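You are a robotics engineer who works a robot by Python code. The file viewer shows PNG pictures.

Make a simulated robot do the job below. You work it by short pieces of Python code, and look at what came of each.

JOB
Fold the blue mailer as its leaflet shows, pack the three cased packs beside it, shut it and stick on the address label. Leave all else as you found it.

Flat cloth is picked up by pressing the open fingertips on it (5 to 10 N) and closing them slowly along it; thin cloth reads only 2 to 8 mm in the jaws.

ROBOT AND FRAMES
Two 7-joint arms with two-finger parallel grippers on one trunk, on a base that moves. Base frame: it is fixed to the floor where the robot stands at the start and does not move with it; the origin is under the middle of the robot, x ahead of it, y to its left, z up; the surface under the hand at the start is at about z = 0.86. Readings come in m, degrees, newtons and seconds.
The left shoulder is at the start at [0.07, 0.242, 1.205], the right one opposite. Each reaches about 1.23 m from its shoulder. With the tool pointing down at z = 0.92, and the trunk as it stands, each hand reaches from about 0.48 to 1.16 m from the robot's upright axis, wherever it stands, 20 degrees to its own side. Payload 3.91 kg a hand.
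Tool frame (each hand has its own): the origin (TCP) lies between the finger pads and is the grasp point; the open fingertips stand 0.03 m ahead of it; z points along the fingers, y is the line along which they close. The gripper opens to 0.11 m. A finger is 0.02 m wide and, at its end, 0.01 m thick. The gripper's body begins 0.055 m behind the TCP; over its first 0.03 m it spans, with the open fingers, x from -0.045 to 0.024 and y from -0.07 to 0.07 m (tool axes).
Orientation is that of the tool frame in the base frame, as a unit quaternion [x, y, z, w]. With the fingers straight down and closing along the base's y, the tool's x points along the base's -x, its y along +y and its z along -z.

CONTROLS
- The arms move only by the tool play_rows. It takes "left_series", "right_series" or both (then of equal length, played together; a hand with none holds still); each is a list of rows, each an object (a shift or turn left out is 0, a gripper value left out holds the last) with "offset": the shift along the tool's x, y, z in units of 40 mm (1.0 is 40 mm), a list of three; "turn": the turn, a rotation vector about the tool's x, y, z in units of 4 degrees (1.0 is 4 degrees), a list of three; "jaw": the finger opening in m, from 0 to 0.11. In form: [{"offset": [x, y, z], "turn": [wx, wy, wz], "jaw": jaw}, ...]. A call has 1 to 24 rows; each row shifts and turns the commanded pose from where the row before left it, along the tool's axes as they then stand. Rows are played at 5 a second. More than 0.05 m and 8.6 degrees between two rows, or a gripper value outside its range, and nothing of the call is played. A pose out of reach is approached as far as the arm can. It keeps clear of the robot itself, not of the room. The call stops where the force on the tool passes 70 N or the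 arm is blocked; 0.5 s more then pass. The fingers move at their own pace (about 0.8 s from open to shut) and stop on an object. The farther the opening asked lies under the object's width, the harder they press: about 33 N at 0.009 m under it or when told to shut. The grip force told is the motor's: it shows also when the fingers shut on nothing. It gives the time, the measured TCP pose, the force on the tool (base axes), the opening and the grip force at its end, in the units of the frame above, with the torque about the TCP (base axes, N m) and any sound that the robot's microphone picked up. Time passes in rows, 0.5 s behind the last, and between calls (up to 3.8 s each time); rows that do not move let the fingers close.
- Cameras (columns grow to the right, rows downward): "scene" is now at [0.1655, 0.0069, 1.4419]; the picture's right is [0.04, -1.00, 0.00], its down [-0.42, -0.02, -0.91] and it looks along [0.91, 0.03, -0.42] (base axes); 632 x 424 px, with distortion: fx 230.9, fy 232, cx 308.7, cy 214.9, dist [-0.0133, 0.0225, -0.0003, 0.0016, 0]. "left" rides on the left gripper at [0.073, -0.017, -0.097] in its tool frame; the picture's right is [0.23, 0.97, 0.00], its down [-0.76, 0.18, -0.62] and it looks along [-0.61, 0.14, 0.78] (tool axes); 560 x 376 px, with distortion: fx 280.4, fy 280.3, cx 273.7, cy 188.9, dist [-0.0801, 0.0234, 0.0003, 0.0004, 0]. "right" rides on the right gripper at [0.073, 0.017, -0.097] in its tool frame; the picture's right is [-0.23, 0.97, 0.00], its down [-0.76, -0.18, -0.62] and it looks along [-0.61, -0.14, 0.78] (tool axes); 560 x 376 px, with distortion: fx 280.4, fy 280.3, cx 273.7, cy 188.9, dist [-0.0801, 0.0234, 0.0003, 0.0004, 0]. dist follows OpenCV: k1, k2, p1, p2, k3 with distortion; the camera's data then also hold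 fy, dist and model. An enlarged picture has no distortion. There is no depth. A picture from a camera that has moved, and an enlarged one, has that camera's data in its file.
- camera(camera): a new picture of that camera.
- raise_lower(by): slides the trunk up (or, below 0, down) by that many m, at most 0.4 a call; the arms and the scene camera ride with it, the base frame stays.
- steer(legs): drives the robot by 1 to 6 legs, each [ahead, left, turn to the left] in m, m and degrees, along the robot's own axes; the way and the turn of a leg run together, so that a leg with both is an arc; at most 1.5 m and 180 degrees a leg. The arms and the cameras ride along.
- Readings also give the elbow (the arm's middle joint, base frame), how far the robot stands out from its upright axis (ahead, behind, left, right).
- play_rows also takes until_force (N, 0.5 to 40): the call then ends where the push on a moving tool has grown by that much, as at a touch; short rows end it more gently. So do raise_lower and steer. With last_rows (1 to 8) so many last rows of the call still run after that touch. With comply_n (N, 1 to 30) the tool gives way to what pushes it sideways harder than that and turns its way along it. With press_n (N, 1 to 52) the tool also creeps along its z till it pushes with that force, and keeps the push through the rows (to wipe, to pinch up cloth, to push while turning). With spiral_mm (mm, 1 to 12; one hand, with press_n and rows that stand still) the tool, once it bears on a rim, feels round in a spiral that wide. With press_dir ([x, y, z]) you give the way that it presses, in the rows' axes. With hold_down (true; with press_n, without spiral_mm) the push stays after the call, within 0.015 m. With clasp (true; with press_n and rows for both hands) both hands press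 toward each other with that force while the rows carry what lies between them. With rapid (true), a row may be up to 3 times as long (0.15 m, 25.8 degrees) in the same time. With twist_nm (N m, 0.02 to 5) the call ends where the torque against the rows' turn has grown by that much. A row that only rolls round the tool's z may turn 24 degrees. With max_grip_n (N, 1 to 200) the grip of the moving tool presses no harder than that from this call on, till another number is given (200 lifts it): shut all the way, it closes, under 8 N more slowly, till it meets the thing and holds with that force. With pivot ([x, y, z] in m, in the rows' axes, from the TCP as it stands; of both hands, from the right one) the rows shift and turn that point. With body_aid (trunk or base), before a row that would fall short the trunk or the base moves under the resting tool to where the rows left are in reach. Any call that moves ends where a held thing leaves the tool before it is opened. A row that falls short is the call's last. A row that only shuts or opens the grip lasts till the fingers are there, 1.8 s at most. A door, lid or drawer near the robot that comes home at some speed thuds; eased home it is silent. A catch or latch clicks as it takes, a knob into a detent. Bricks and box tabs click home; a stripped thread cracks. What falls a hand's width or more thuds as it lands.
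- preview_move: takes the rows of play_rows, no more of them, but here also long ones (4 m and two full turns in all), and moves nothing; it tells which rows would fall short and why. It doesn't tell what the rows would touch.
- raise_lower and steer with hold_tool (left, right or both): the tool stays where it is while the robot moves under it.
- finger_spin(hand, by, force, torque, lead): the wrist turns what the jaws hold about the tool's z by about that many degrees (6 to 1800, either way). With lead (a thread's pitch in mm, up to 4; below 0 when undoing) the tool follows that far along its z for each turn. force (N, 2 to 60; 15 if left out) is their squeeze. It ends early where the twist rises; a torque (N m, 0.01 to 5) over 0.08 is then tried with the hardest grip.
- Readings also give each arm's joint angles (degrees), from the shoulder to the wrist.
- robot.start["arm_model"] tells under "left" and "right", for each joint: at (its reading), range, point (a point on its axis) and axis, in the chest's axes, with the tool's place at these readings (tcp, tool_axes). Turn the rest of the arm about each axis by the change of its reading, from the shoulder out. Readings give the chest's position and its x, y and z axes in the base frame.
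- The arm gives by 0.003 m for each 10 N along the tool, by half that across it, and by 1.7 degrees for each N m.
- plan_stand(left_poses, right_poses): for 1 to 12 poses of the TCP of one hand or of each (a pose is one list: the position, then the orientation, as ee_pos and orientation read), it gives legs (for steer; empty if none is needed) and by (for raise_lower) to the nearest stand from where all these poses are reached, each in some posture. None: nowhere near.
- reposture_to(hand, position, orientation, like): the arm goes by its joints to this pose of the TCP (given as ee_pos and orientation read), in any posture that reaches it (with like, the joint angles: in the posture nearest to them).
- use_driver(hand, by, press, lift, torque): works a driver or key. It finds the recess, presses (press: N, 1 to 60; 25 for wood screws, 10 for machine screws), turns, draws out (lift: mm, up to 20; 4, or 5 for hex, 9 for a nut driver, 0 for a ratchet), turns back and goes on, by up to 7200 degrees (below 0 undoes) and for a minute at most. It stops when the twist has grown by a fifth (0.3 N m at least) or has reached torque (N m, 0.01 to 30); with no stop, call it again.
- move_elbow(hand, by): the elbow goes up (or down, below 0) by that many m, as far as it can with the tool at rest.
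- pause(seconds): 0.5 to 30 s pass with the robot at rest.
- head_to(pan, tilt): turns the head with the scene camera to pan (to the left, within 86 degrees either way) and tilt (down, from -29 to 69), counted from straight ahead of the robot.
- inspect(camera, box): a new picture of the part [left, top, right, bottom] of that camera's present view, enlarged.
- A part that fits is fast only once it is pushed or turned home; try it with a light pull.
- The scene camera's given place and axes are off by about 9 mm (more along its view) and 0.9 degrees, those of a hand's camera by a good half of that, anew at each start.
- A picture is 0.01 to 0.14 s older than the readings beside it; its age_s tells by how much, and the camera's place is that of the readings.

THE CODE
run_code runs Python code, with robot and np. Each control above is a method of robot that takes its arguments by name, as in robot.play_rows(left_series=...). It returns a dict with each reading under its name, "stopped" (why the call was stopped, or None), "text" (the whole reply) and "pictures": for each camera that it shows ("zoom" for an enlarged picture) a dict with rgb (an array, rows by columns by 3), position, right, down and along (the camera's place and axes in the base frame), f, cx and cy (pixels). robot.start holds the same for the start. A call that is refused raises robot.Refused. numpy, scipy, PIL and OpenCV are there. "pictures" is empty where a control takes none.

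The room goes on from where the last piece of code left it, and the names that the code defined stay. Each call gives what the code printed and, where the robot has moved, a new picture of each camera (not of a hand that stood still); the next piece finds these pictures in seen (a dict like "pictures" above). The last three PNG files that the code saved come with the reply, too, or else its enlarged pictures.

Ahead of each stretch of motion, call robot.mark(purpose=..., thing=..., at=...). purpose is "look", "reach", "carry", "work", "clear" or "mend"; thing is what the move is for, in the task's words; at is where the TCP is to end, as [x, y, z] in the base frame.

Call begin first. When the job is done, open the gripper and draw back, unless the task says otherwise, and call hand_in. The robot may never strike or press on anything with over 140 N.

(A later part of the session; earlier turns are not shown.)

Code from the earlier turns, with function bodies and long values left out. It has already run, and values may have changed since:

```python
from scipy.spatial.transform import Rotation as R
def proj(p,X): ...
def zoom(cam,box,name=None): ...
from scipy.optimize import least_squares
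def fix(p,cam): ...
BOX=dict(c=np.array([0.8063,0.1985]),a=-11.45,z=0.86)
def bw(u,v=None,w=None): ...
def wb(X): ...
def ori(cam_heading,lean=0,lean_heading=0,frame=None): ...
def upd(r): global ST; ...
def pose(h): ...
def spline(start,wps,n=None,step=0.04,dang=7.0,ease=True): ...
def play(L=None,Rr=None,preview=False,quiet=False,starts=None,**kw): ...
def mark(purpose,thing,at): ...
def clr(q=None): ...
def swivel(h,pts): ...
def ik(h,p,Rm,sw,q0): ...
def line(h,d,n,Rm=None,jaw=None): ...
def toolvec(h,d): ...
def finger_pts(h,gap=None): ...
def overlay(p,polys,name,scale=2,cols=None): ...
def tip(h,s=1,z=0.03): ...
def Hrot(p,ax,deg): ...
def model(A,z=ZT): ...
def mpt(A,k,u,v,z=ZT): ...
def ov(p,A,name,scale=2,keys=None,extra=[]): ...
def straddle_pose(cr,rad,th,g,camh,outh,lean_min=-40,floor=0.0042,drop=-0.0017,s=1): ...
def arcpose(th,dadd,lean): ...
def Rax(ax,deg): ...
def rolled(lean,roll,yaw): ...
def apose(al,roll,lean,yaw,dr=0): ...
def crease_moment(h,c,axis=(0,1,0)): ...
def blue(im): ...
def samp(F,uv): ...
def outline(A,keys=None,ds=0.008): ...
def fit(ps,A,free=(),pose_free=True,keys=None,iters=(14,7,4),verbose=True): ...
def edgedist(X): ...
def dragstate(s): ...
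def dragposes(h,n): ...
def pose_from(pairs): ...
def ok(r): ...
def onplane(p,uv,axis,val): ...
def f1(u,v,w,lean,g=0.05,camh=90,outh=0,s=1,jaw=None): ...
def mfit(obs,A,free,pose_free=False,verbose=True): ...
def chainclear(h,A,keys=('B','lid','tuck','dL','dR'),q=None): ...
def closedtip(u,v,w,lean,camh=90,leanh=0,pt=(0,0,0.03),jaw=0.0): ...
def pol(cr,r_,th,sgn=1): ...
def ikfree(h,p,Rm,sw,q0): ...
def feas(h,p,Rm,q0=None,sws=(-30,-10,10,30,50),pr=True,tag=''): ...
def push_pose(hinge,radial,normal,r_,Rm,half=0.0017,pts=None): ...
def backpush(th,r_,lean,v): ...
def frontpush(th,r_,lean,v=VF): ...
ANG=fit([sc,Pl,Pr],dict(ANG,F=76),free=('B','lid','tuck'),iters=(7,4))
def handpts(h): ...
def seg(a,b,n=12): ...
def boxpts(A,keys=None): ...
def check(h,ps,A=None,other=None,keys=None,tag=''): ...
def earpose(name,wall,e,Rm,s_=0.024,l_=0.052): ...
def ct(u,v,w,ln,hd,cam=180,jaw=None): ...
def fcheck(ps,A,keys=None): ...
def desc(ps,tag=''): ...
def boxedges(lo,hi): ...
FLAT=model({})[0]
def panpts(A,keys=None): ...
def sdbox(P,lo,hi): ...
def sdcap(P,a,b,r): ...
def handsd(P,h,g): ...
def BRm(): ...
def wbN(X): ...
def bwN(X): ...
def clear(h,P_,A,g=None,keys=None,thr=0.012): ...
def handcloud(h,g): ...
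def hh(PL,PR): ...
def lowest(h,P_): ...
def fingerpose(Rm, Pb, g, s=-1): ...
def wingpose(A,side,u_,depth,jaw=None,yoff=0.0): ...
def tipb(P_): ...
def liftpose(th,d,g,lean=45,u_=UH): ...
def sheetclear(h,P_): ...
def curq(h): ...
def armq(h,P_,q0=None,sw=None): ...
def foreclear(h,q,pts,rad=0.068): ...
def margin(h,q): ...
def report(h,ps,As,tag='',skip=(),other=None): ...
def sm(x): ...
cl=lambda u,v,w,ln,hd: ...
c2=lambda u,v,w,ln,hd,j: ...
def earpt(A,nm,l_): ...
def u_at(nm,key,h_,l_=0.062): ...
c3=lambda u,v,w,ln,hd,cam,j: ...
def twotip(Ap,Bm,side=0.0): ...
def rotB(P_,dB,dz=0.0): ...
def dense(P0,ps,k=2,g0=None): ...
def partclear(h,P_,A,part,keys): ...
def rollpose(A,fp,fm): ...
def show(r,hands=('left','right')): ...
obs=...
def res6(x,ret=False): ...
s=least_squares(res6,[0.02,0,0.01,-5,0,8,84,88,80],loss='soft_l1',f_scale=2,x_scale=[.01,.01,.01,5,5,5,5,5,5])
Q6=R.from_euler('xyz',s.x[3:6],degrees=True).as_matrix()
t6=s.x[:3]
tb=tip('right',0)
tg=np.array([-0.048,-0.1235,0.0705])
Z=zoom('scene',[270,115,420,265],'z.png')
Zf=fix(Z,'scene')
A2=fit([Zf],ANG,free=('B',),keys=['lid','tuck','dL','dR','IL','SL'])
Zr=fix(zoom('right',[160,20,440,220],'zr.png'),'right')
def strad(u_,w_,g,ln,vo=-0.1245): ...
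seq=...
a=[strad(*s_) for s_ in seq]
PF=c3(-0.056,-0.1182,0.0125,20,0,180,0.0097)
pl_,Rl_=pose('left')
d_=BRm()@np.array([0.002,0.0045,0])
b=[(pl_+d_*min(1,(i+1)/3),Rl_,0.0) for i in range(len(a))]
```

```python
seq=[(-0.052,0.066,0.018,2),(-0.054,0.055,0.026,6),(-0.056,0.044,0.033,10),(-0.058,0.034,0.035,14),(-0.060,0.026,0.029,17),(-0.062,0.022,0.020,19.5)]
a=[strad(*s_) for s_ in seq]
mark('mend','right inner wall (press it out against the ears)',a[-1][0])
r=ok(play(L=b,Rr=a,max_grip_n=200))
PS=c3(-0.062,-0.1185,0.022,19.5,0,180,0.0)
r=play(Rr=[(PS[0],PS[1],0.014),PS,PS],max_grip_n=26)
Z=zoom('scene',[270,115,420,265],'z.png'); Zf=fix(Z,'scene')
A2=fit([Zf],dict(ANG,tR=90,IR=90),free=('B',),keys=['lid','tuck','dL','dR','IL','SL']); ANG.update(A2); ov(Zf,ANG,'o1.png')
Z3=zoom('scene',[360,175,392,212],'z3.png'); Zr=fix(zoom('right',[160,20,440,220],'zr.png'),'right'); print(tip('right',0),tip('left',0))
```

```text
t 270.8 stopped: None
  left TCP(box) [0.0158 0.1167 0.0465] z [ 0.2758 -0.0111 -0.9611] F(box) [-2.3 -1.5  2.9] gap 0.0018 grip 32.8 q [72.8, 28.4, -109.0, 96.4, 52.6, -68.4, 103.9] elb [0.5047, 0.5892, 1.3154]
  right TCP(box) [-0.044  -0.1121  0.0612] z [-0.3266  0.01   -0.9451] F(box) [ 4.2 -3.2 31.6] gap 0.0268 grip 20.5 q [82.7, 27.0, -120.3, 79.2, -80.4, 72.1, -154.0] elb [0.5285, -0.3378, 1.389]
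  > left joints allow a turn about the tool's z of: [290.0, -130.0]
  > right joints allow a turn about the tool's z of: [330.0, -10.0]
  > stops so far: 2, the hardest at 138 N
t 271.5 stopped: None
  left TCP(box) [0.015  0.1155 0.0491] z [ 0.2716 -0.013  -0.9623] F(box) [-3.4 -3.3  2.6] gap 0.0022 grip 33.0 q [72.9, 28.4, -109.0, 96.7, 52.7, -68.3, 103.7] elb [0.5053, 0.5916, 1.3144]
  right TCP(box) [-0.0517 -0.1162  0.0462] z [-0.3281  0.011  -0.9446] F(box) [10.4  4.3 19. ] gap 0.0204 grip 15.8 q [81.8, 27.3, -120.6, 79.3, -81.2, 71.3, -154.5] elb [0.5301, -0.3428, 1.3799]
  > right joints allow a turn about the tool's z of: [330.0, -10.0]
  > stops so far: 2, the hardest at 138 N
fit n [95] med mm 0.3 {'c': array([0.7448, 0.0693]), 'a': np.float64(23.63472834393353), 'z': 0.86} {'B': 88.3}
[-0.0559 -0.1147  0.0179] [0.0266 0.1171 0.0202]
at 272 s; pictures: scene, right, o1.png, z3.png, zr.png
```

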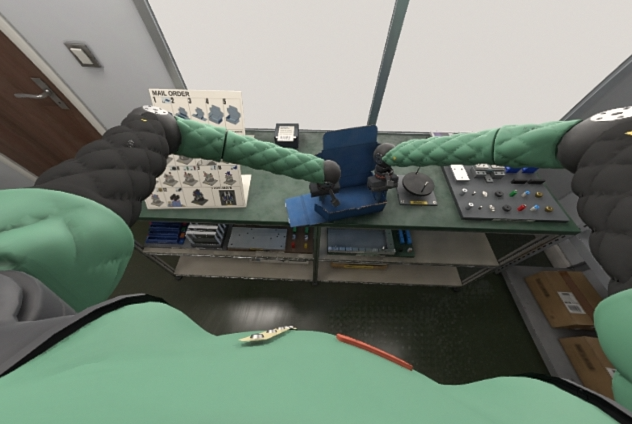

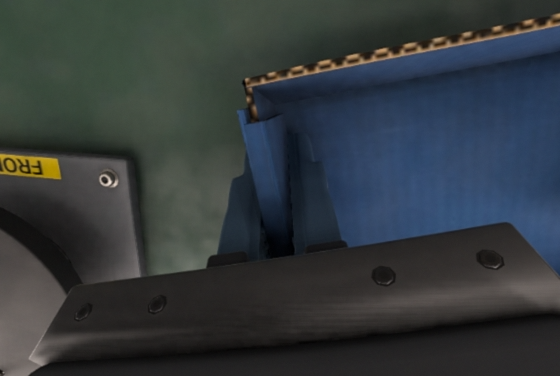

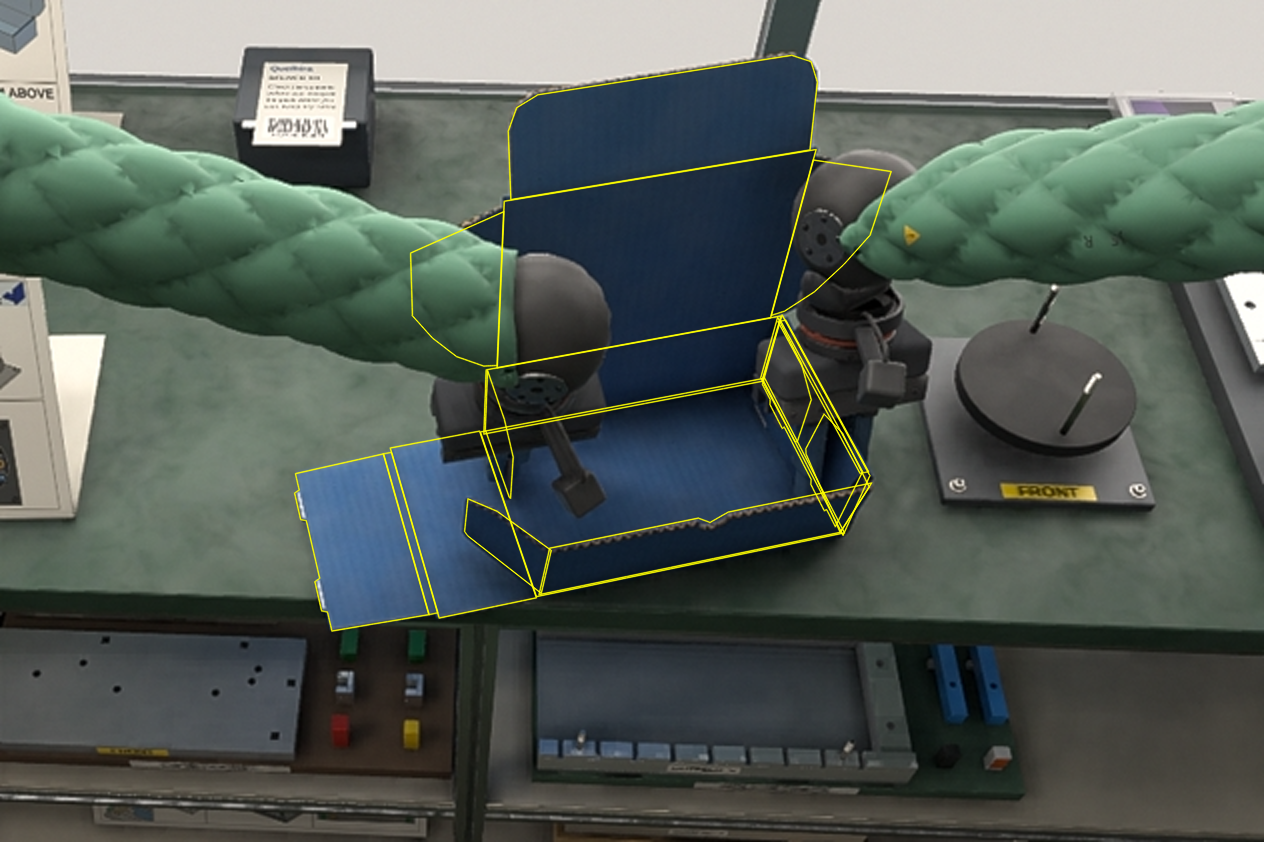

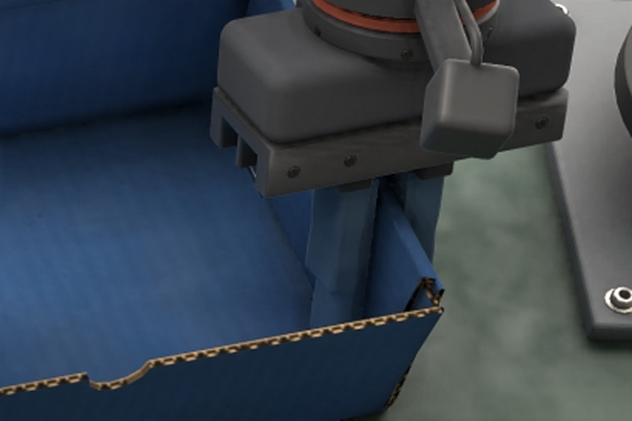

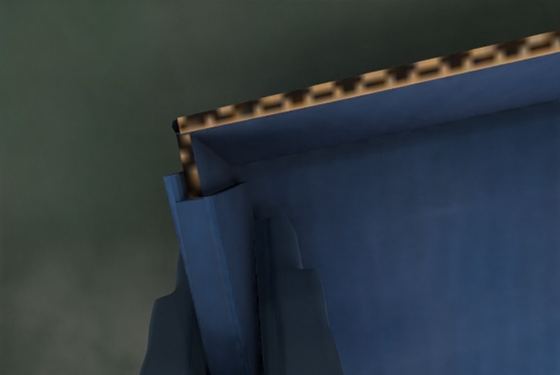

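```python
r=play(Rr=line('right',BRm()@np.array([0.003,0.001,0.007]),3)+[],max_grip_n=33)
r=robot.pause(seconds=0.8); upd(r); show(r); print(r['right_moment'],tip('right',0))
Z3=zoom('scene',[360,175,392,212],'z3.png'); Zr=fix(zoom('right',[160,20,440,220],'zr.png'),'right')
```

```text
t 273.4 stopped: None
  left TCP(box) [0.0192 0.1174 0.0486] z [ 0.2712 -0.0129 -0.9624] F(box) [-2.8 -0.2  1.5] gap 0.0018 grip 33.0 q [72.9, 28.7, -108.9, 97.0, 52.5, -68.4, 104.4] elb [0.5029, 0.5928, 1.3176]
  right TCP(box) [-0.05   -0.1147  0.0436] z [-0.3392 -0.0045 -0.9407] F(box) [ 2.2 -0.7 -1.7] gap 0.0084 grip 33.1 q [81.9, 27.3, -121.1, 79.6, -81.6, 71.8, -152.8] elb [0.5289, -0.3404, 1.3795]
  > right joints allow a turn about the tool's z of: [330.0, -10.0]
  > stops so far: 2, the hardest at 138 N
t 274.2 stopped: None
  left TCP(box) [0.0192 0.1173 0.0486] z [ 0.273  -0.0133 -0.9619] F(box) [-1.9 -0.5  1.4] gap 0.0018 grip 33.3 q [72.9, 28.7, -108.9, 97.0, 52.4, -68.4, 104.4] elb [0.5029, 0.5928, 1.3176]
  right TCP(box) [-0.0496 -0.115   0.0438] z [-0.3399 -0.0069 -0.9405] F(box) [ 2.6  0.8 -1.8] gap 0.0084 grip 33.1 q [81.9, 27.2, -121.1, 79.5, -81.6, 71.8, -152.9] elb [0.5289, -0.3404, 1.3795]
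  > stops so far: 2, the hardest at 138 N
[0.08, -0.37, -0.51] [-0.0598 -0.1152  0.0156]
at 274 s; pictures: scene, z3.png, zr.png
```

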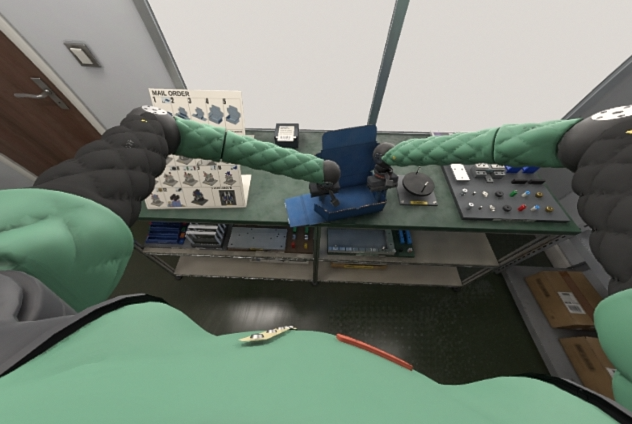

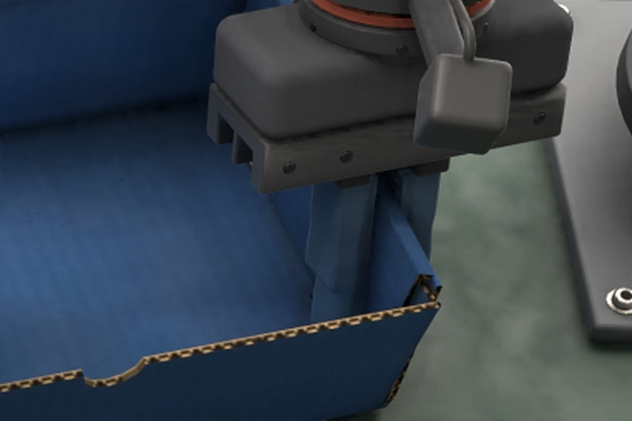

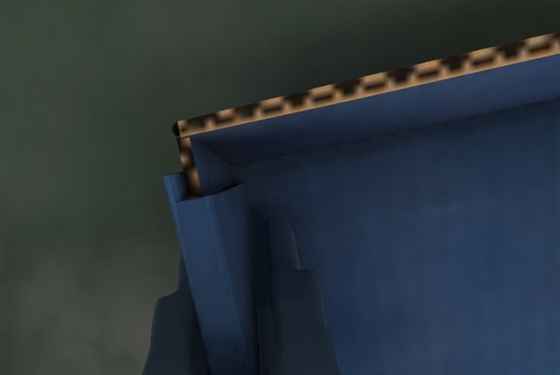

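```python
mark('work','right inner wall (press its top down)',pose('right')[0]-np.array([0,0,0.005]))
r=play(Rr=line('right',np.array([0,0,0.0]),2,jaw=0.0),max_grip_n=6)
r=play(Rr=line('right',np.array([0,0,-0.016]),8),until_force=28)
print(r['right_moment'],tip('right',0))
Z3=zoom('scene',[360,175,392,212],'z3.png'); Zr=fix(zoom('right',[160,20,440,220],'zr.png'),'right')
```

```text
t 275.2 stopped: None
  left TCP(box) [0.019  0.1175 0.0485] z [ 0.2771 -0.012  -0.9608] F(box) [-2.2  0.1  3.6] gap 0.0018 grip 32.8 q [72.8, 28.7, -108.9, 97.0, 52.3, -68.4, 104.5] elb [0.5029, 0.5928, 1.3176]
  right TCP(box) [-0.0499 -0.1146  0.0436] z [-0.3412 -0.0066 -0.94  ] F(box) [-0.3 -1.   0.2] gap 0.0095 grip 7.2 q [81.9, 27.2, -121.1, 79.6, -81.7, 71.8, -153.5] elb [0.53, -0.3391, 1.3819]
  > right joints allow a turn about the tool's z of: [330.0, -10.0]
  > stops so far: 2, the hardest at 138 N
t 277.3 stopped: None
  left TCP(box) [0.019  0.1175 0.0484] z [ 0.2788 -0.0048 -0.9603] F(box) [0.7 1.2 3.7] gap 0.0018 grip 33.5 q [72.8, 28.5, -109.0, 96.5, 52.5, -68.5, 104.1] elb [0.5047, 0.5896, 1.3138]
  right TCP(box) [-0.0487 -0.1161  0.0352] z [-0.3208 -0.0027 -0.9471] F(box) [-4.1 -3.4 19.7] gap 0.0095 grip 7.6 q [81.0, 27.1, -120.8, 78.7, -82.4, 70.6, -153.8] elb [0.5277, -0.3399, 1.3759]
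  > right joints allow a turn about the tool's z of: [330.0, -10.0]
  > stops so far: 2, the hardest at 138 N
[0.64, -0.59, -0.34] [-0.0583 -0.1162  0.0068]
at 277 s; pictures: scene, right, z3.png, zr.png
```

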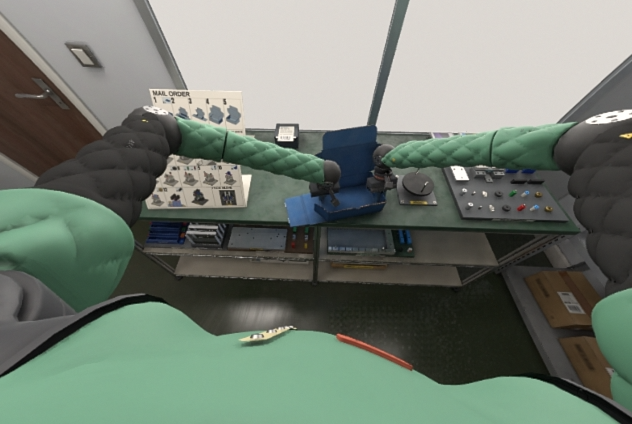

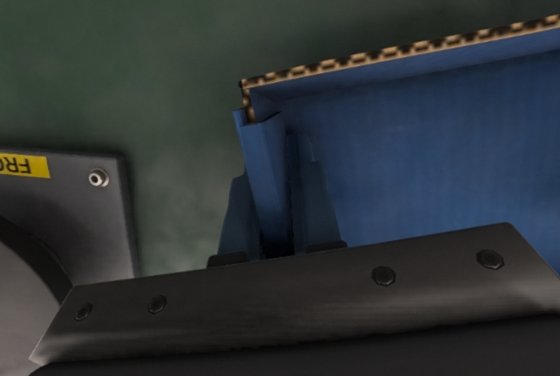

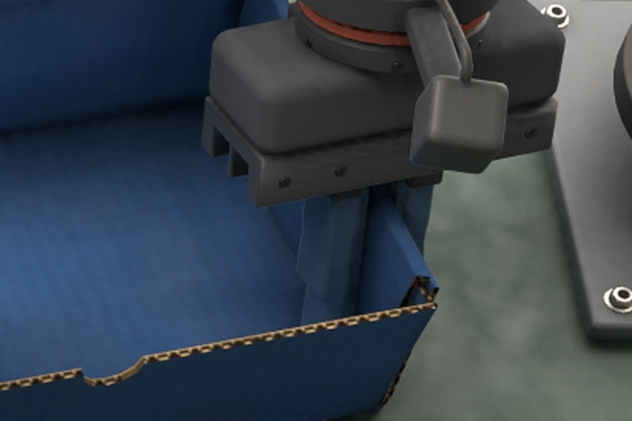

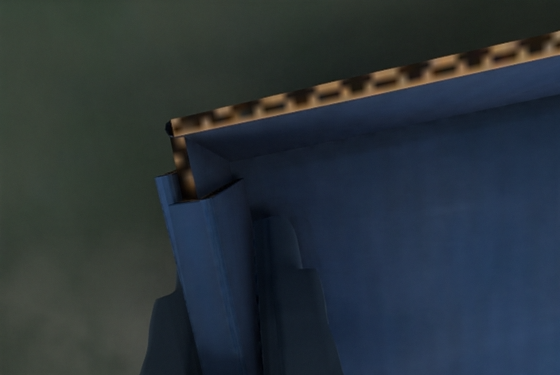

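```python
ANG.update(tR=85,IR=95,F=80,B=88,eBL=90)
pl_,Rl_=pose('left'); tl=tip('left',0); print(tl)
W=[c3(0.012,0.121,0.062,17,178,180,0.02),c3(-0.02,0.11,0.098,19,165,180,0.02),c3(-0.08,0.06,0.104,22,150,180,0.0),c3(-0.118,0.022,0.078,24,145,180,0.0),c3(-0.108,0.015,0.056,24,145,180,0.0)]
b=[(pl_,Rl_,0.02)]+spline((pl_,Rl_),W,step=0.028)
b=[(x[0],x[1],0.02 if (i<3 or tipb(x)[0]>-0.03) else 0.0) for i,x in enumerate(b)]
report('left',b,[ANG]*len(b),'go',skip=('eBL',),other=pose('right'))
PE=c3(-0.0895,0.015,0.056,24,145,180,0.0); print(clear('left',PE,dict(ANG,F=90)),hh(PE,pose('right')))
```

```text
[0.0274 0.1174 0.0196]
go 0 [0.027 0.117 0.02 ] {} sheet 268 194 lid-fore 55 marg 38 [72, 28, -109, 95, 53, -68, 103] 116
go 1 [0.023 0.119 0.034] {} sheet 269 200 lid-fore 61 marg 38 [73, 29, -109, 97, 53, -69, 104] 118
go 2 [0.014 0.121 0.058] {} sheet 273 210 lid-fore 77 marg 38 [75, 29, -109, 100, 53, -71, 106] 121
go 3 [-0.     0.119  0.081] {} sheet 282 223 lid-fore 100 marg 38 [76, 30, -109, 104, 52, -71, 109] 123
go 4 [-0.019  0.111  0.098] {} sheet 298 235 lid-fore 125 marg 37 [78, 30, -109, 107, 51, -70, 112] 121
go 5 [-0.039  0.097  0.101] {} sheet 317 243 lid-fore 145 marg 36 [78, 29, -110, 108, 49, -70, 116] 114
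go 6 [-0.06   0.079  0.103] {} sheet 341 249 lid-fore 164 marg 35 [78, 28, -111, 109, 48, -69, 119] 104
go 7 [-0.08   0.06   0.104] {} sheet 364 254 lid-fore 179 marg 34 [78, 26, -111, 110, 46, -68, 122] 94
go 8 [-0.101  0.04   0.097] {} sheet 389 255 lid-fore 191 marg 34 [78, 23, -112, 110, 45, -68, 125] 78
go 9 [-0.117  0.024  0.082] {} sheet 405 252 lid-fore 195 marg 34 [77, 21, -113, 109, 42, -68, 128] 63
go 10 [-0.114  0.018  0.066] {'f+/F': 11.3, 'f-/F': 11.3} sheet 404 247 lid-fore 188 marg 33 [76, 20, -114, 107, 41, -66, 128] 55
go 11 [-0.108  0.015  0.056] {'f+/F': 6.9, 'f-/F': 7.0} sheet 402 244 lid-fore 180 marg 33 [75, 20, -114, 105, 41, -66, 127] 51
{'f+/F': np.float64(-1.2), 'f-/F': np.float64(-1.0)} 50
at 277 s; pictures: none, as the robot has not moved
```

```python
mark('reach','front wall (push it upright)',b[-1][0])
r=ok(play(L=b,max_grip_n=200))
PE=c3(-0.088,0.015,0.056,24,145,180,0.0)
mark('work','front wall (push it upright)',PE[0])
r=play(L=dense(pose('left'),[PE],6),until_force=10)
print(tip('left',0),tip('right',0),r['right_moment'])
Z=zoom('scene',[270,115,420,265],'z.png'); Zr=fix(zoom('right',[160,20,440,220],'zr.png'),'right')
```

```text
t 280.4 stopped: None
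  left TCP(box) [-0.1178  0.0222  0.0821] z [ 0.3315 -0.2327 -0.9143] F(box) [-0.8  0.5  0.8] gap 0.0 grip 24.9 q [69.2, 21.9, -106.8, 106.1, 38.0, -70.4, 122.8] elb [0.5148, 0.5318, 1.2864]
  right TCP(box) [-0.0472 -0.1156  0.0343] z [-0.3134 -0.0046 -0.9496] F(box) [-2.1 -1.5 16.9] gap 0.0096 grip 7.8 q [80.7, 27.0, -120.8, 78.5, -82.8, 70.0, -153.9] elb [0.5272, -0.338, 1.3768]
  > left joints allow a turn about the tool's z of: [330.0, -120.0]
  > stops so far: 2, the hardest at 138 N
t 282.1 stopped: None
  left TCP(box) [-0.1     0.0227  0.0834] z [ 0.3286 -0.2348 -0.9148] F(box) [-5.6 -0.9  0. ] gap 0.0 grip 25.3 q [70.1, 22.4, -106.8, 104.9, 39.3, -68.8, 121.3] elb [0.5196, 0.5384, 1.2913]
  right TCP(box) [-0.0476 -0.115   0.0339] z [-0.3164  0.0004 -0.9486] F(box) [ 1.   1.  15.4] gap 0.0096 grip 8.1 q [80.7, 26.9, -120.7, 78.4, -82.4, 70.2, -153.9] elb [0.5282, -0.3365, 1.3757]
  > left joints allow a turn about the tool's z of: [330.0, -120.0]
  > stops so far: 2, the hardest at 138 N
[-0.0901  0.0156  0.056 ] [-0.0571 -0.115   0.0054] [0.66, -1.11, -0.33]
at 282 s; pictures: scene, left, z.png, zr.png
```

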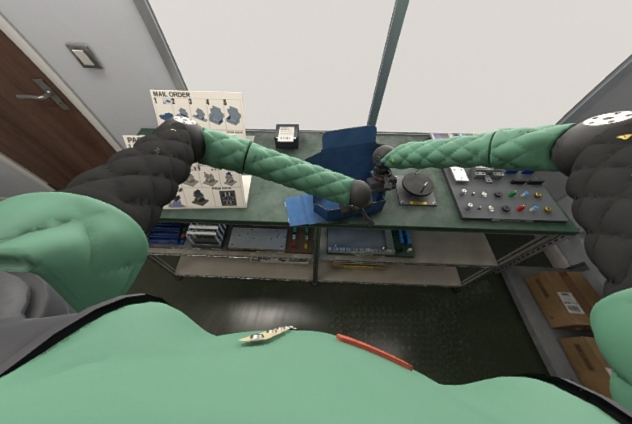

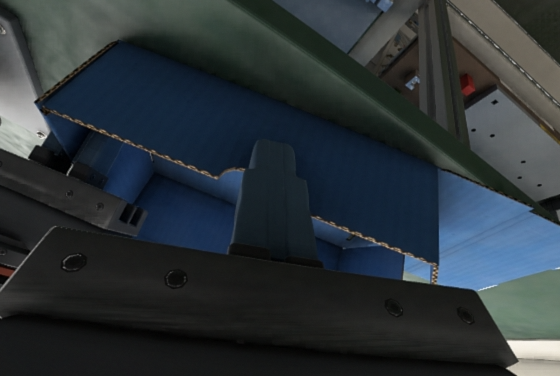

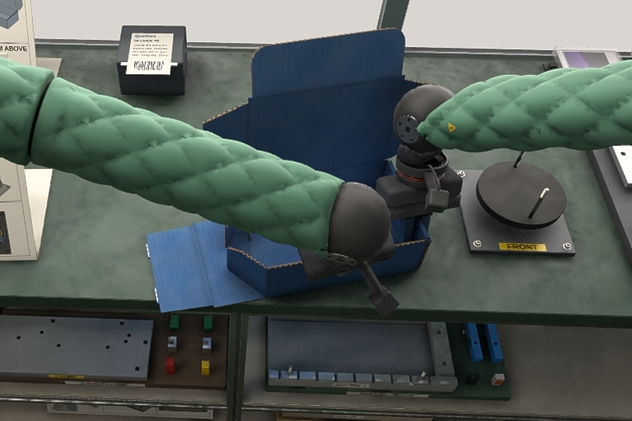

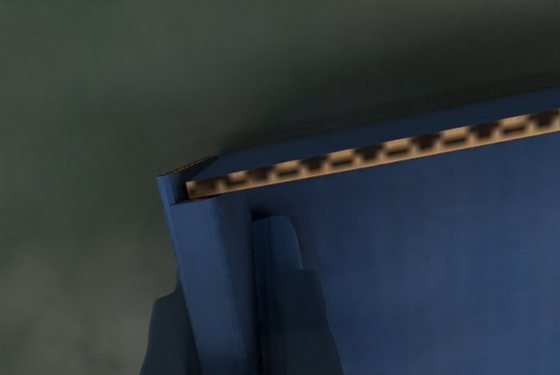

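```python
mark('work','right inner wall (press its top down)',pose('right')[0])
r=play(Rr=line('right',np.array([0,0,-0.006]),4),until_force=22)
print(r['right_moment'],tip('right',0))
r=play(Rr=line('right',np.array([0,0,0.0]),2,jaw=0.0),max_grip_n=40)
print(r['right_moment'],tip('right',0)); print(r['text'])
Zr=fix(zoom('right',[200,40,380,180],'zr.png'),'right'); Zl=zoom('left',[0,60,200,220],'zl.png')
```

```text
t 283.2 stopped: None
  left TCP(box) [-0.0998  0.0231  0.0837] z [ 0.3329 -0.2348 -0.9133] F(box) [-3.8  0.7  0.3] gap 0.0 grip 24.8 q [70.1, 22.3, -106.8, 104.6, 39.3, -68.7, 121.2] elb [0.5167, 0.5371, 1.2881]
  right TCP(box) [-0.0474 -0.1149  0.0335] z [-0.3164  0.0004 -0.9486] F(box) [-3.2 -1.4 33.7] gap 0.0101 grip 8.4 q [80.5, 26.8, -120.6, 77.9, -82.4, 70.2, -154.2] elb [0.525, -0.3328, 1.3733]
  > right joints allow a turn about the tool's z of: [330.0, -10.0]
  > stops so far: 2, the hardest at 138 N
[0.44, 0.21, -0.32] [-0.0569 -0.1149  0.005 ]
t 283.7 stopped: None
  left TCP(box) [-0.0997  0.0231  0.0833] z [ 0.3329 -0.2348 -0.9133] F(box) [-4.8  0.7  0.1] gap 0.0 grip 24.9 q [70.1, 22.3, -106.8, 104.5, 39.3, -68.6, 121.2] elb [0.5205, 0.5348, 1.2898]
  right TCP(box) [-0.0473 -0.1149  0.0335] z [-0.3158  0.0027 -0.9488] F(box) [-1.8  0.9 33.4] gap 0.0095 grip 33.1 q [80.4, 26.8, -120.5, 77.8, -82.3, 70.2, -154.3] elb [0.5289, -0.3347, 1.3755]
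  > right joints allow a turn about the tool's z of: [330.0, -10.0]
  > stops so far: 2, the hardest at 138 N
[0.36, 0.55, -0.27] [-0.0568 -0.1148  0.005 ]
t: 283.7
left_ee_pos: [0.6442, 0.0505, 0.9433]
left_orientation: [-0.202, 0.957, -0.083, 0.191]
left_contact_force: [-4.7, -1.3, 0.1]
left_mean force: [-3.93, -1.9, 0.62]
left_moment: [-0.04, 0.09, -0.04]
left_finger_gap: 0.0
left_grasp_force: 24.9
left_joint angles: [70.1, 22.3, -106.8, 104.5, 39.3, -68.6, 121.2]
left_elbow: [0.5205, 0.5348, 1.2898]
right_ee_pos: [0.7475, -0.0549, 0.8935]
right_orientation: [-0.205, 0.966, -0.031, -0.157]
right_contact_force: [-2.0, 0.1, 33.4]
right_mean force: [-3.61, 0.35, 32.64]
right_moment: [0.36, 0.55, -0.27]
right_finger_gap: 0.0095
right_grasp_force: 33.1
right_joint angles: [80.4, 26.8, -120.5, 77.8, -82.3, 70.2, -154.3]
right_elbow: [0.5289, -0.3347, 1.3755]
right joints allow a turn about the tool's z of: [330.0, -10.0]
trunk travel left (down, up): [-0.92, 0.02]
robot x, y, heading: [-0.0281, 0.1186, 0.2]
stands out: [0.903, 0.27, 0.497, 0.558]
chest position: [-0.0195, 0.1195, 1.4742]
chest axes: [[1.0, 0.0031, -0.0072], [-0.0031, 1.0, 0.0004], [0.0072, -0.0004, 1.0]]
head pan, tilt: [10.1, 55.1]
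stops so far: 2, the hardest at 138 N
at 284 s; pictures: scene, zr.png, zl.png
```

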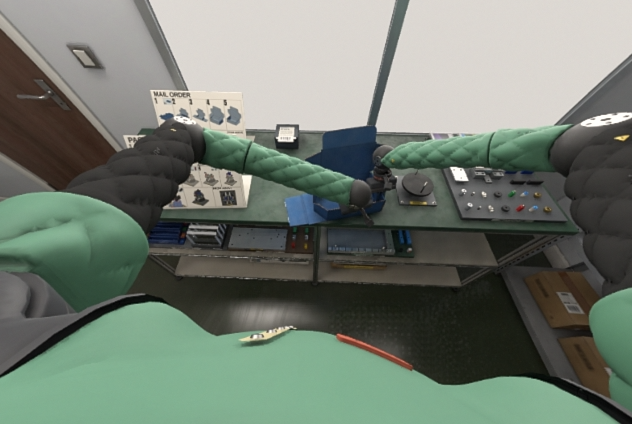

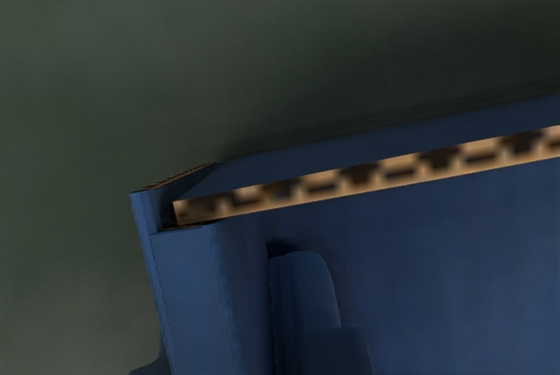

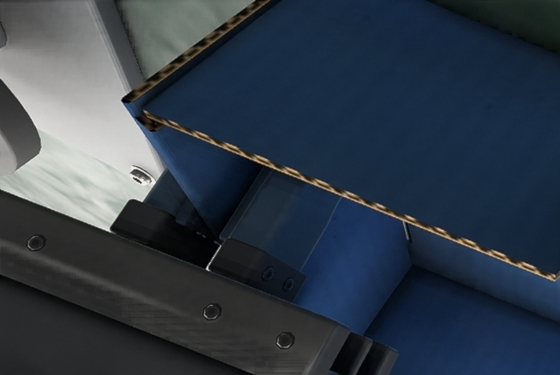

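```python
mark('clear','right side wall',pose('right')[0])
r=play(Rr=line('right',np.array([0,0,0.0095]),3))
print(tip('right',0))
r=play(Rr=line('right',np.array([0,0,0.002]),3,jaw=0.028),max_grip_n=200)
print(r['right_moment'],tip('right',0))
Zr=fix(zoom('right',[180,40,400,220],'zr.png'),'right'); Zl=zoom('left',[0,60,200,220],'zl.png')
```

```text
t 284.6 stopped: None
  left TCP(box) [-0.0981  0.0213  0.0839] z [ 0.3299 -0.237  -0.9138] F(box) [-5.  -0.1  0. ] gap 0.0 grip 24.8 q [70.1, 22.4, -106.8, 104.9, 39.2, -68.9, 121.3] elb [0.519, 0.5389, 1.2893]
  right TCP(box) [-0.0456 -0.1151  0.0352] z [-0.3196  0.0041 -0.9475] F(box) [5.  1.2 8.1] gap 0.009 grip 33.2 q [80.7, 27.1, -120.5, 78.5, -82.3, 70.3, -153.7] elb [0.5292, -0.3386, 1.3762]
  > right joints allow a turn about the tool's z of: [330.0, -10.0]
  > stops so far: 2, the hardest at 138 N
[-0.0552 -0.1149  0.0068]
t 286.5 stopped: None
  left TCP(box) [-0.0978  0.0215  0.0844] z [ 0.3314 -0.233  -0.9143] F(box) [-2.7  0.3 -0.3] gap 0.0 grip 24.6 q [70.1, 22.4, -106.8, 104.9, 39.0, -69.0, 121.5] elb [0.519, 0.5389, 1.2893]
  right TCP(box) [-0.0478 -0.115   0.0349] z [-0.3296 -0.007  -0.9441] F(box) [ 2.5 -0.5  6.2] gap 0.0281 grip 0.6 q [80.8, 26.9, -120.7, 78.5, -82.5, 71.1, -153.7] elb [0.5298, -0.3359, 1.3791]
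  > right joints allow a turn about the tool's z of: [330.0, -10.0]
  > stops so far: 2, the hardest at 138 N
[0.17, -0.26, -0.07] [-0.0577 -0.1152  0.0066]
at 287 s; pictures: scene, right, zr.png, zl.png
```

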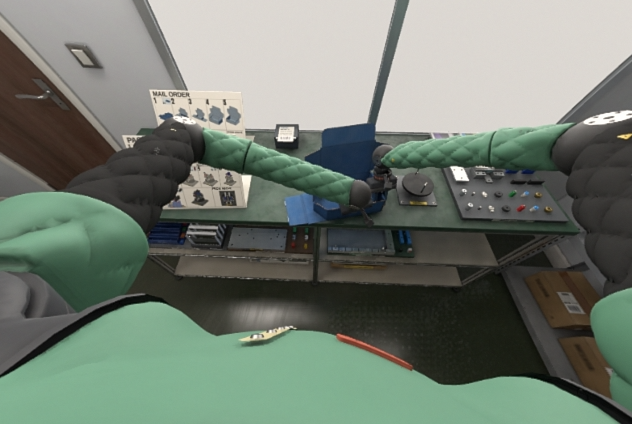

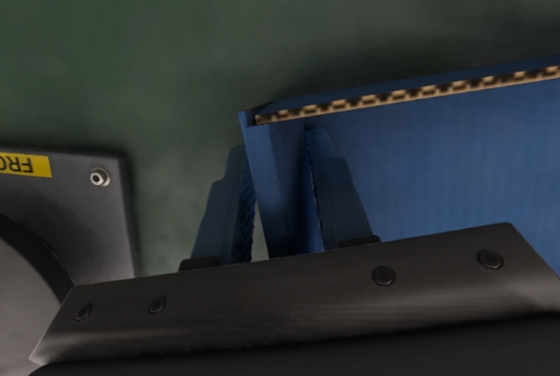

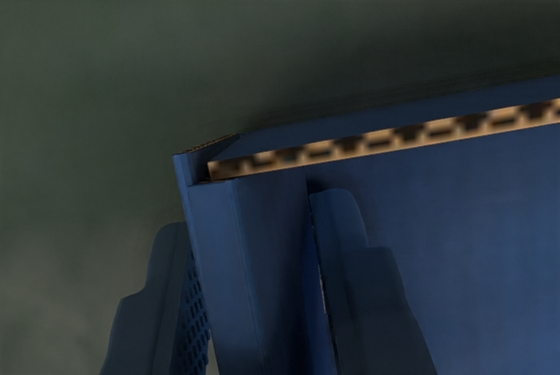

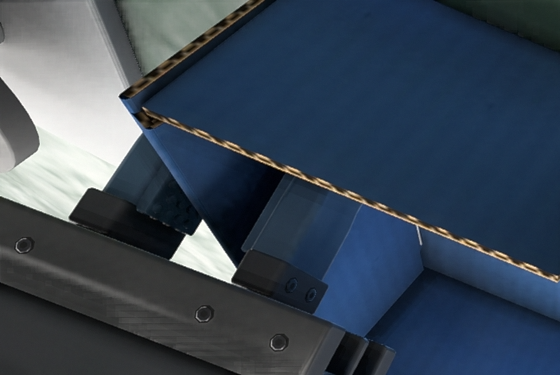

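```python
Z=zoom('scene',[270,115,420,265],'z.png'); Zf=fix(Z,'scene')
BOX['a']-=1.5
A2=fit([Zf],dict(ANG,F=90,B=83,eBL=60),free=('B',),keys=['lid','tuck','dL','IL','SL']); ANG.update(A2); ov(Zf,ANG,'o1.png'); ov(Zr,ANG,'o2.png')
print(tip('right',0),tip('left',0))
PRv=c3(-0.060,-0.1176,0.008,0,0,180,0.0097)
A=dict(ANG,F=90,B=88,tR=90,IR=90)
best=[]
for ut in (0.015,0.025,0.035):
  for ln in (45,52,60):
    for hd in (90,100,110):
      for cam in (180,165,150):
        P_=c3(ut,-0.112,0.085,ln,hd,cam,0.0)
        c=clear('left',P_,A,keys=['lid','B','dR','F','tuck'],thr=0.05); m=min(c.values(),default=50)
        best.append((min(m,hh(P_,PRv)),ut,ln,hd,cam,m,hh(P_,PRv)))
for x in sorted(best,reverse=True)[:10]: print(x)
```

```text
fit n [105] med mm 0.29 {'c': array([0.7456, 0.0723]), 'a': np.float64(21.60706432333307), 'z': 0.86} {'B': 84.2}
[-0.0554 -0.1196  0.0066] [-0.0902  0.0089  0.057 ]
(np.float64(7.4), 0.025, 45, 90, 180, np.float64(7.4), 11)
(np.float64(6.8), 0.025, 52, 90, 180, np.float64(6.8), 11)
(6, 0.035, 52, 100, 180, np.float64(7.6), 6)
(np.float64(5.7), 0.025, 60, 90, 180, np.float64(5.7), 11)
(4, 0.035, 60, 100, 180, np.float64(7.4), 4)
(2, 0.035, 45, 100, 180, np.float64(7.5), 2)
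(1, 0.015, 60, 90, 180, np.float64(15.7), 1)
(1, 0.015, 52, 90, 180, np.float64(16.8), 1)
(1, 0.015, 45, 90, 180, np.float64(17.4), 1)
(-1, 0.015, 60, 90, 165, np.float64(3.4), -1)
at 287 s; pictures: z.png, o1.png, o2.png
```

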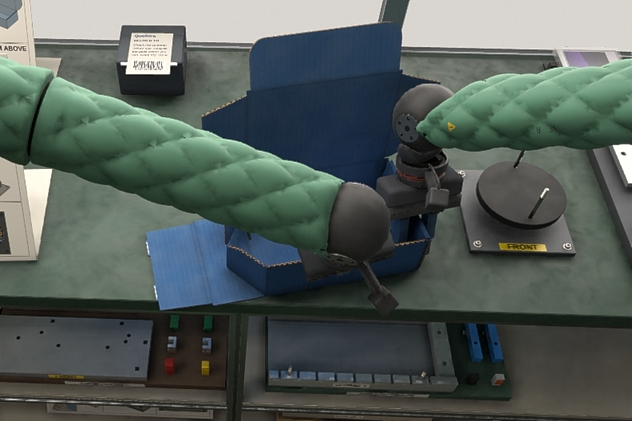

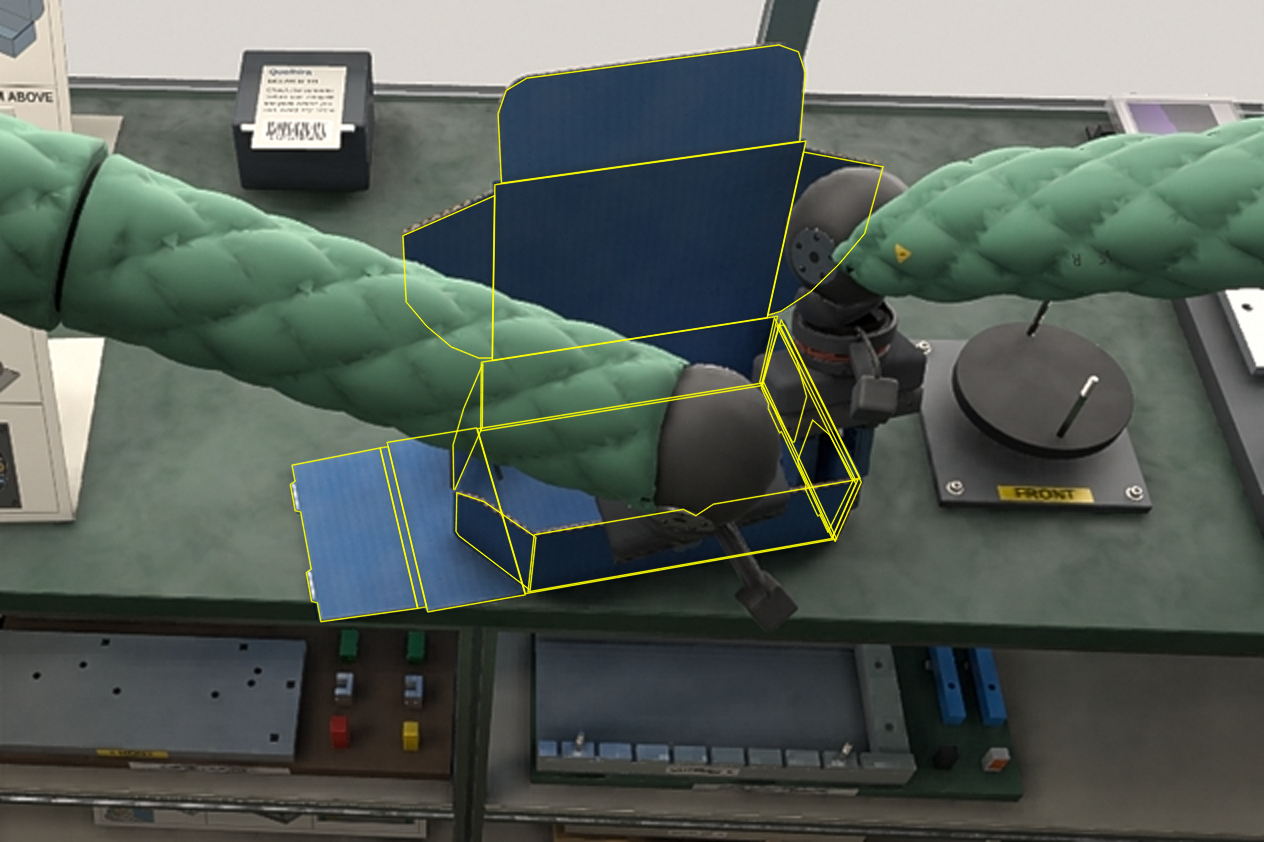

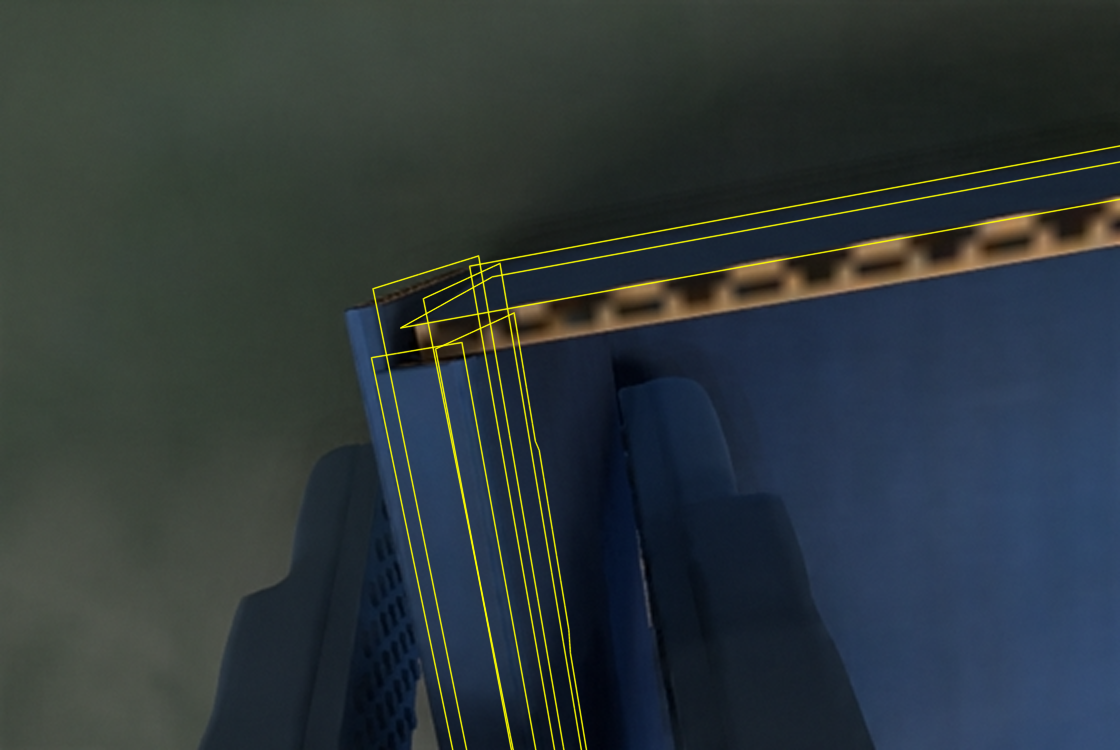

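```python
import inspect as _i
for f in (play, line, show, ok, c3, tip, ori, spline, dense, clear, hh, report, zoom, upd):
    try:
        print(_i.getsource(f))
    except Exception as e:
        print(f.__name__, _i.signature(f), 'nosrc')
print(ANG, BOX)
```

```text
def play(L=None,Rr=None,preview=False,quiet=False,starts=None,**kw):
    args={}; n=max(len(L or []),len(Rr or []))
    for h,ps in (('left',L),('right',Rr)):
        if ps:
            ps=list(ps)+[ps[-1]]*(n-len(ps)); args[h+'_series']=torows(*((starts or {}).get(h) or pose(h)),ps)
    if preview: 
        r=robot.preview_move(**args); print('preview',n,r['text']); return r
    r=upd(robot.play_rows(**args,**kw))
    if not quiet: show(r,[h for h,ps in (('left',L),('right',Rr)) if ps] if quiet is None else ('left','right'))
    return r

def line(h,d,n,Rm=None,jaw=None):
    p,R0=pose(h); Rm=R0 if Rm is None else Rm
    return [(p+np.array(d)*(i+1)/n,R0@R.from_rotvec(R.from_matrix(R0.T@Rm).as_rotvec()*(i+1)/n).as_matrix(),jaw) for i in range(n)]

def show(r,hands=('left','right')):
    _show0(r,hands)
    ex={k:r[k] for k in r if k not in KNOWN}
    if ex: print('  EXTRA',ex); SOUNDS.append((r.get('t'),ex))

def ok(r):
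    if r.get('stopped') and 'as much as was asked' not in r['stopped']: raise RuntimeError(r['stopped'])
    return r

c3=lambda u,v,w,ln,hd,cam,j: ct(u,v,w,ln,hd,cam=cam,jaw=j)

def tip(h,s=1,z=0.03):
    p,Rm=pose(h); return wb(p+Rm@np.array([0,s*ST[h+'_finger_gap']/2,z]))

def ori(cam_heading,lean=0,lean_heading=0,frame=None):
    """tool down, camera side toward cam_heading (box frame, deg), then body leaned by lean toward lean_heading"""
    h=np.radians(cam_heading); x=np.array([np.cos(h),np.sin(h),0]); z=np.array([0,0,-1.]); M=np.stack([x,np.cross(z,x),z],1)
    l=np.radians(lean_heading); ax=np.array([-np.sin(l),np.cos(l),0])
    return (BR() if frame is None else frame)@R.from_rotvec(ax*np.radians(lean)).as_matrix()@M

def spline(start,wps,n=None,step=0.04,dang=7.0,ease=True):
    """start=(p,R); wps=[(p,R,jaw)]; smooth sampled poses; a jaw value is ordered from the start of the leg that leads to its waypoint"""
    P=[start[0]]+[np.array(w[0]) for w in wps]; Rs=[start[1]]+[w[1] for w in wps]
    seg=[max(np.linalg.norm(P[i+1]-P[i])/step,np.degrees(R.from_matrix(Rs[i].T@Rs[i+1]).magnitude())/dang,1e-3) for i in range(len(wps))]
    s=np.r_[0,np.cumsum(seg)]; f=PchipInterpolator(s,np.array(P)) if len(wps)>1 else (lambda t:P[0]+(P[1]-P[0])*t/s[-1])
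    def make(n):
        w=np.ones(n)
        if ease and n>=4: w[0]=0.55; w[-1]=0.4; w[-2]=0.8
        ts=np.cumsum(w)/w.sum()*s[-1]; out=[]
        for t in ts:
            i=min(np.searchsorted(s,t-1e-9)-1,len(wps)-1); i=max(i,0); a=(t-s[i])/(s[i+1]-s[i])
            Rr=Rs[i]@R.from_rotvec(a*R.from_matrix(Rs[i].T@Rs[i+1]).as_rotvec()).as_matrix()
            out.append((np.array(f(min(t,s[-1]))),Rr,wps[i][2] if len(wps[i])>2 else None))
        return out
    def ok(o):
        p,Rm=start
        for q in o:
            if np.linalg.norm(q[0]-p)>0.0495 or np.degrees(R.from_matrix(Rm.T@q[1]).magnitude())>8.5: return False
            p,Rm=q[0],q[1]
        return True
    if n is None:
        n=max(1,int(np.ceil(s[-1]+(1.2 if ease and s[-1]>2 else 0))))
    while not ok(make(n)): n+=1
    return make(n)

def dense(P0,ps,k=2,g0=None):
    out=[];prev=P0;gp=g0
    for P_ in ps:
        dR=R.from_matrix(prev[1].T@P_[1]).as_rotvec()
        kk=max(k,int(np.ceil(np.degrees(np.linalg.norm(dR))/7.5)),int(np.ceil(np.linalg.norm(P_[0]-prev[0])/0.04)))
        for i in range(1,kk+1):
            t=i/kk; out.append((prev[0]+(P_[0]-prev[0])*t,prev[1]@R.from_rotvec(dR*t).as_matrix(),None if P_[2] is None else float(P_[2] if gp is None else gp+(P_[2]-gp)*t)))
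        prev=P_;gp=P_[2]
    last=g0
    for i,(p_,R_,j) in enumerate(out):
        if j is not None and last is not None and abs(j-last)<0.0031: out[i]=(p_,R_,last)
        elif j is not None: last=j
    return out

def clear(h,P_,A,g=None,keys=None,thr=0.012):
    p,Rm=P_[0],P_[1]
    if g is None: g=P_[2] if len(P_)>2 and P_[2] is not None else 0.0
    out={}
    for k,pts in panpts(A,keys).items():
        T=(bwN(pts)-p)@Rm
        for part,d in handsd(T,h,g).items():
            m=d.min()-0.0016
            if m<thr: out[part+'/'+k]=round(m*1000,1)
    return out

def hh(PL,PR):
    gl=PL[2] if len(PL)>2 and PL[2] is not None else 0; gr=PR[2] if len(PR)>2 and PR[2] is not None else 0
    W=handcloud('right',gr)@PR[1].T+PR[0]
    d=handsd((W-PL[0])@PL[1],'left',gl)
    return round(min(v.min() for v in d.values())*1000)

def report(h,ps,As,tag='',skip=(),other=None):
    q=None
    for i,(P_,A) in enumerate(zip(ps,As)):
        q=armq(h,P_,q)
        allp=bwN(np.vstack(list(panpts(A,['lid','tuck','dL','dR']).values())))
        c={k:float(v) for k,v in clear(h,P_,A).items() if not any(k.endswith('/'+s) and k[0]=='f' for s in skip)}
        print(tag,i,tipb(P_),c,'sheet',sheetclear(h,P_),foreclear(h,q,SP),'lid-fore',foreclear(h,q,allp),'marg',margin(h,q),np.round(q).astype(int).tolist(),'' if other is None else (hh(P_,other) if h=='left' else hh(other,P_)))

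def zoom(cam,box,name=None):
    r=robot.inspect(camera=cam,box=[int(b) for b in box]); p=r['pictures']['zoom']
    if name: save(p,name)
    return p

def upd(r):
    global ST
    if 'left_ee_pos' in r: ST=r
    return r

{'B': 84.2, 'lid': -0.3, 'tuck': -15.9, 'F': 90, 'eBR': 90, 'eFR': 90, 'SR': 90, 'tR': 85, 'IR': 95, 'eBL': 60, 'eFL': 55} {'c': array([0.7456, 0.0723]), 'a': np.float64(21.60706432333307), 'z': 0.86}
at 287 s; pictures: none, as the robot has not moved
```

```python
from PIL import Image
ps={}
for c in ('scene','left','right'):
    r=robot.camera(camera=c); ps[c]=r['pictures'][c]
Z=zoom('scene',[270,115,420,265],'z1')
Image.fromarray(ps['left']['rgb']).resize((1120,752)).save('l.png')
Image.fromarray(ps['right']['rgb']).resize((1120,752)).save('r.png')
print(r['text'][:1500])
```

```text
Traceback (most recent call last):
  File "code154", line 6, in <module>
    Z=zoom('scene',[270,115,420,265],'z1')
  File "code2", line 32, in zoom
    if name: save(p,name)
             ~~~~^^^^^^^^
  File "code1", line 6, in save
    im.save(name)
    ~~~~~~~^^^^^^
ValueError: unknown file extension:
at 287 s; pictures: 468_zoom.png
```

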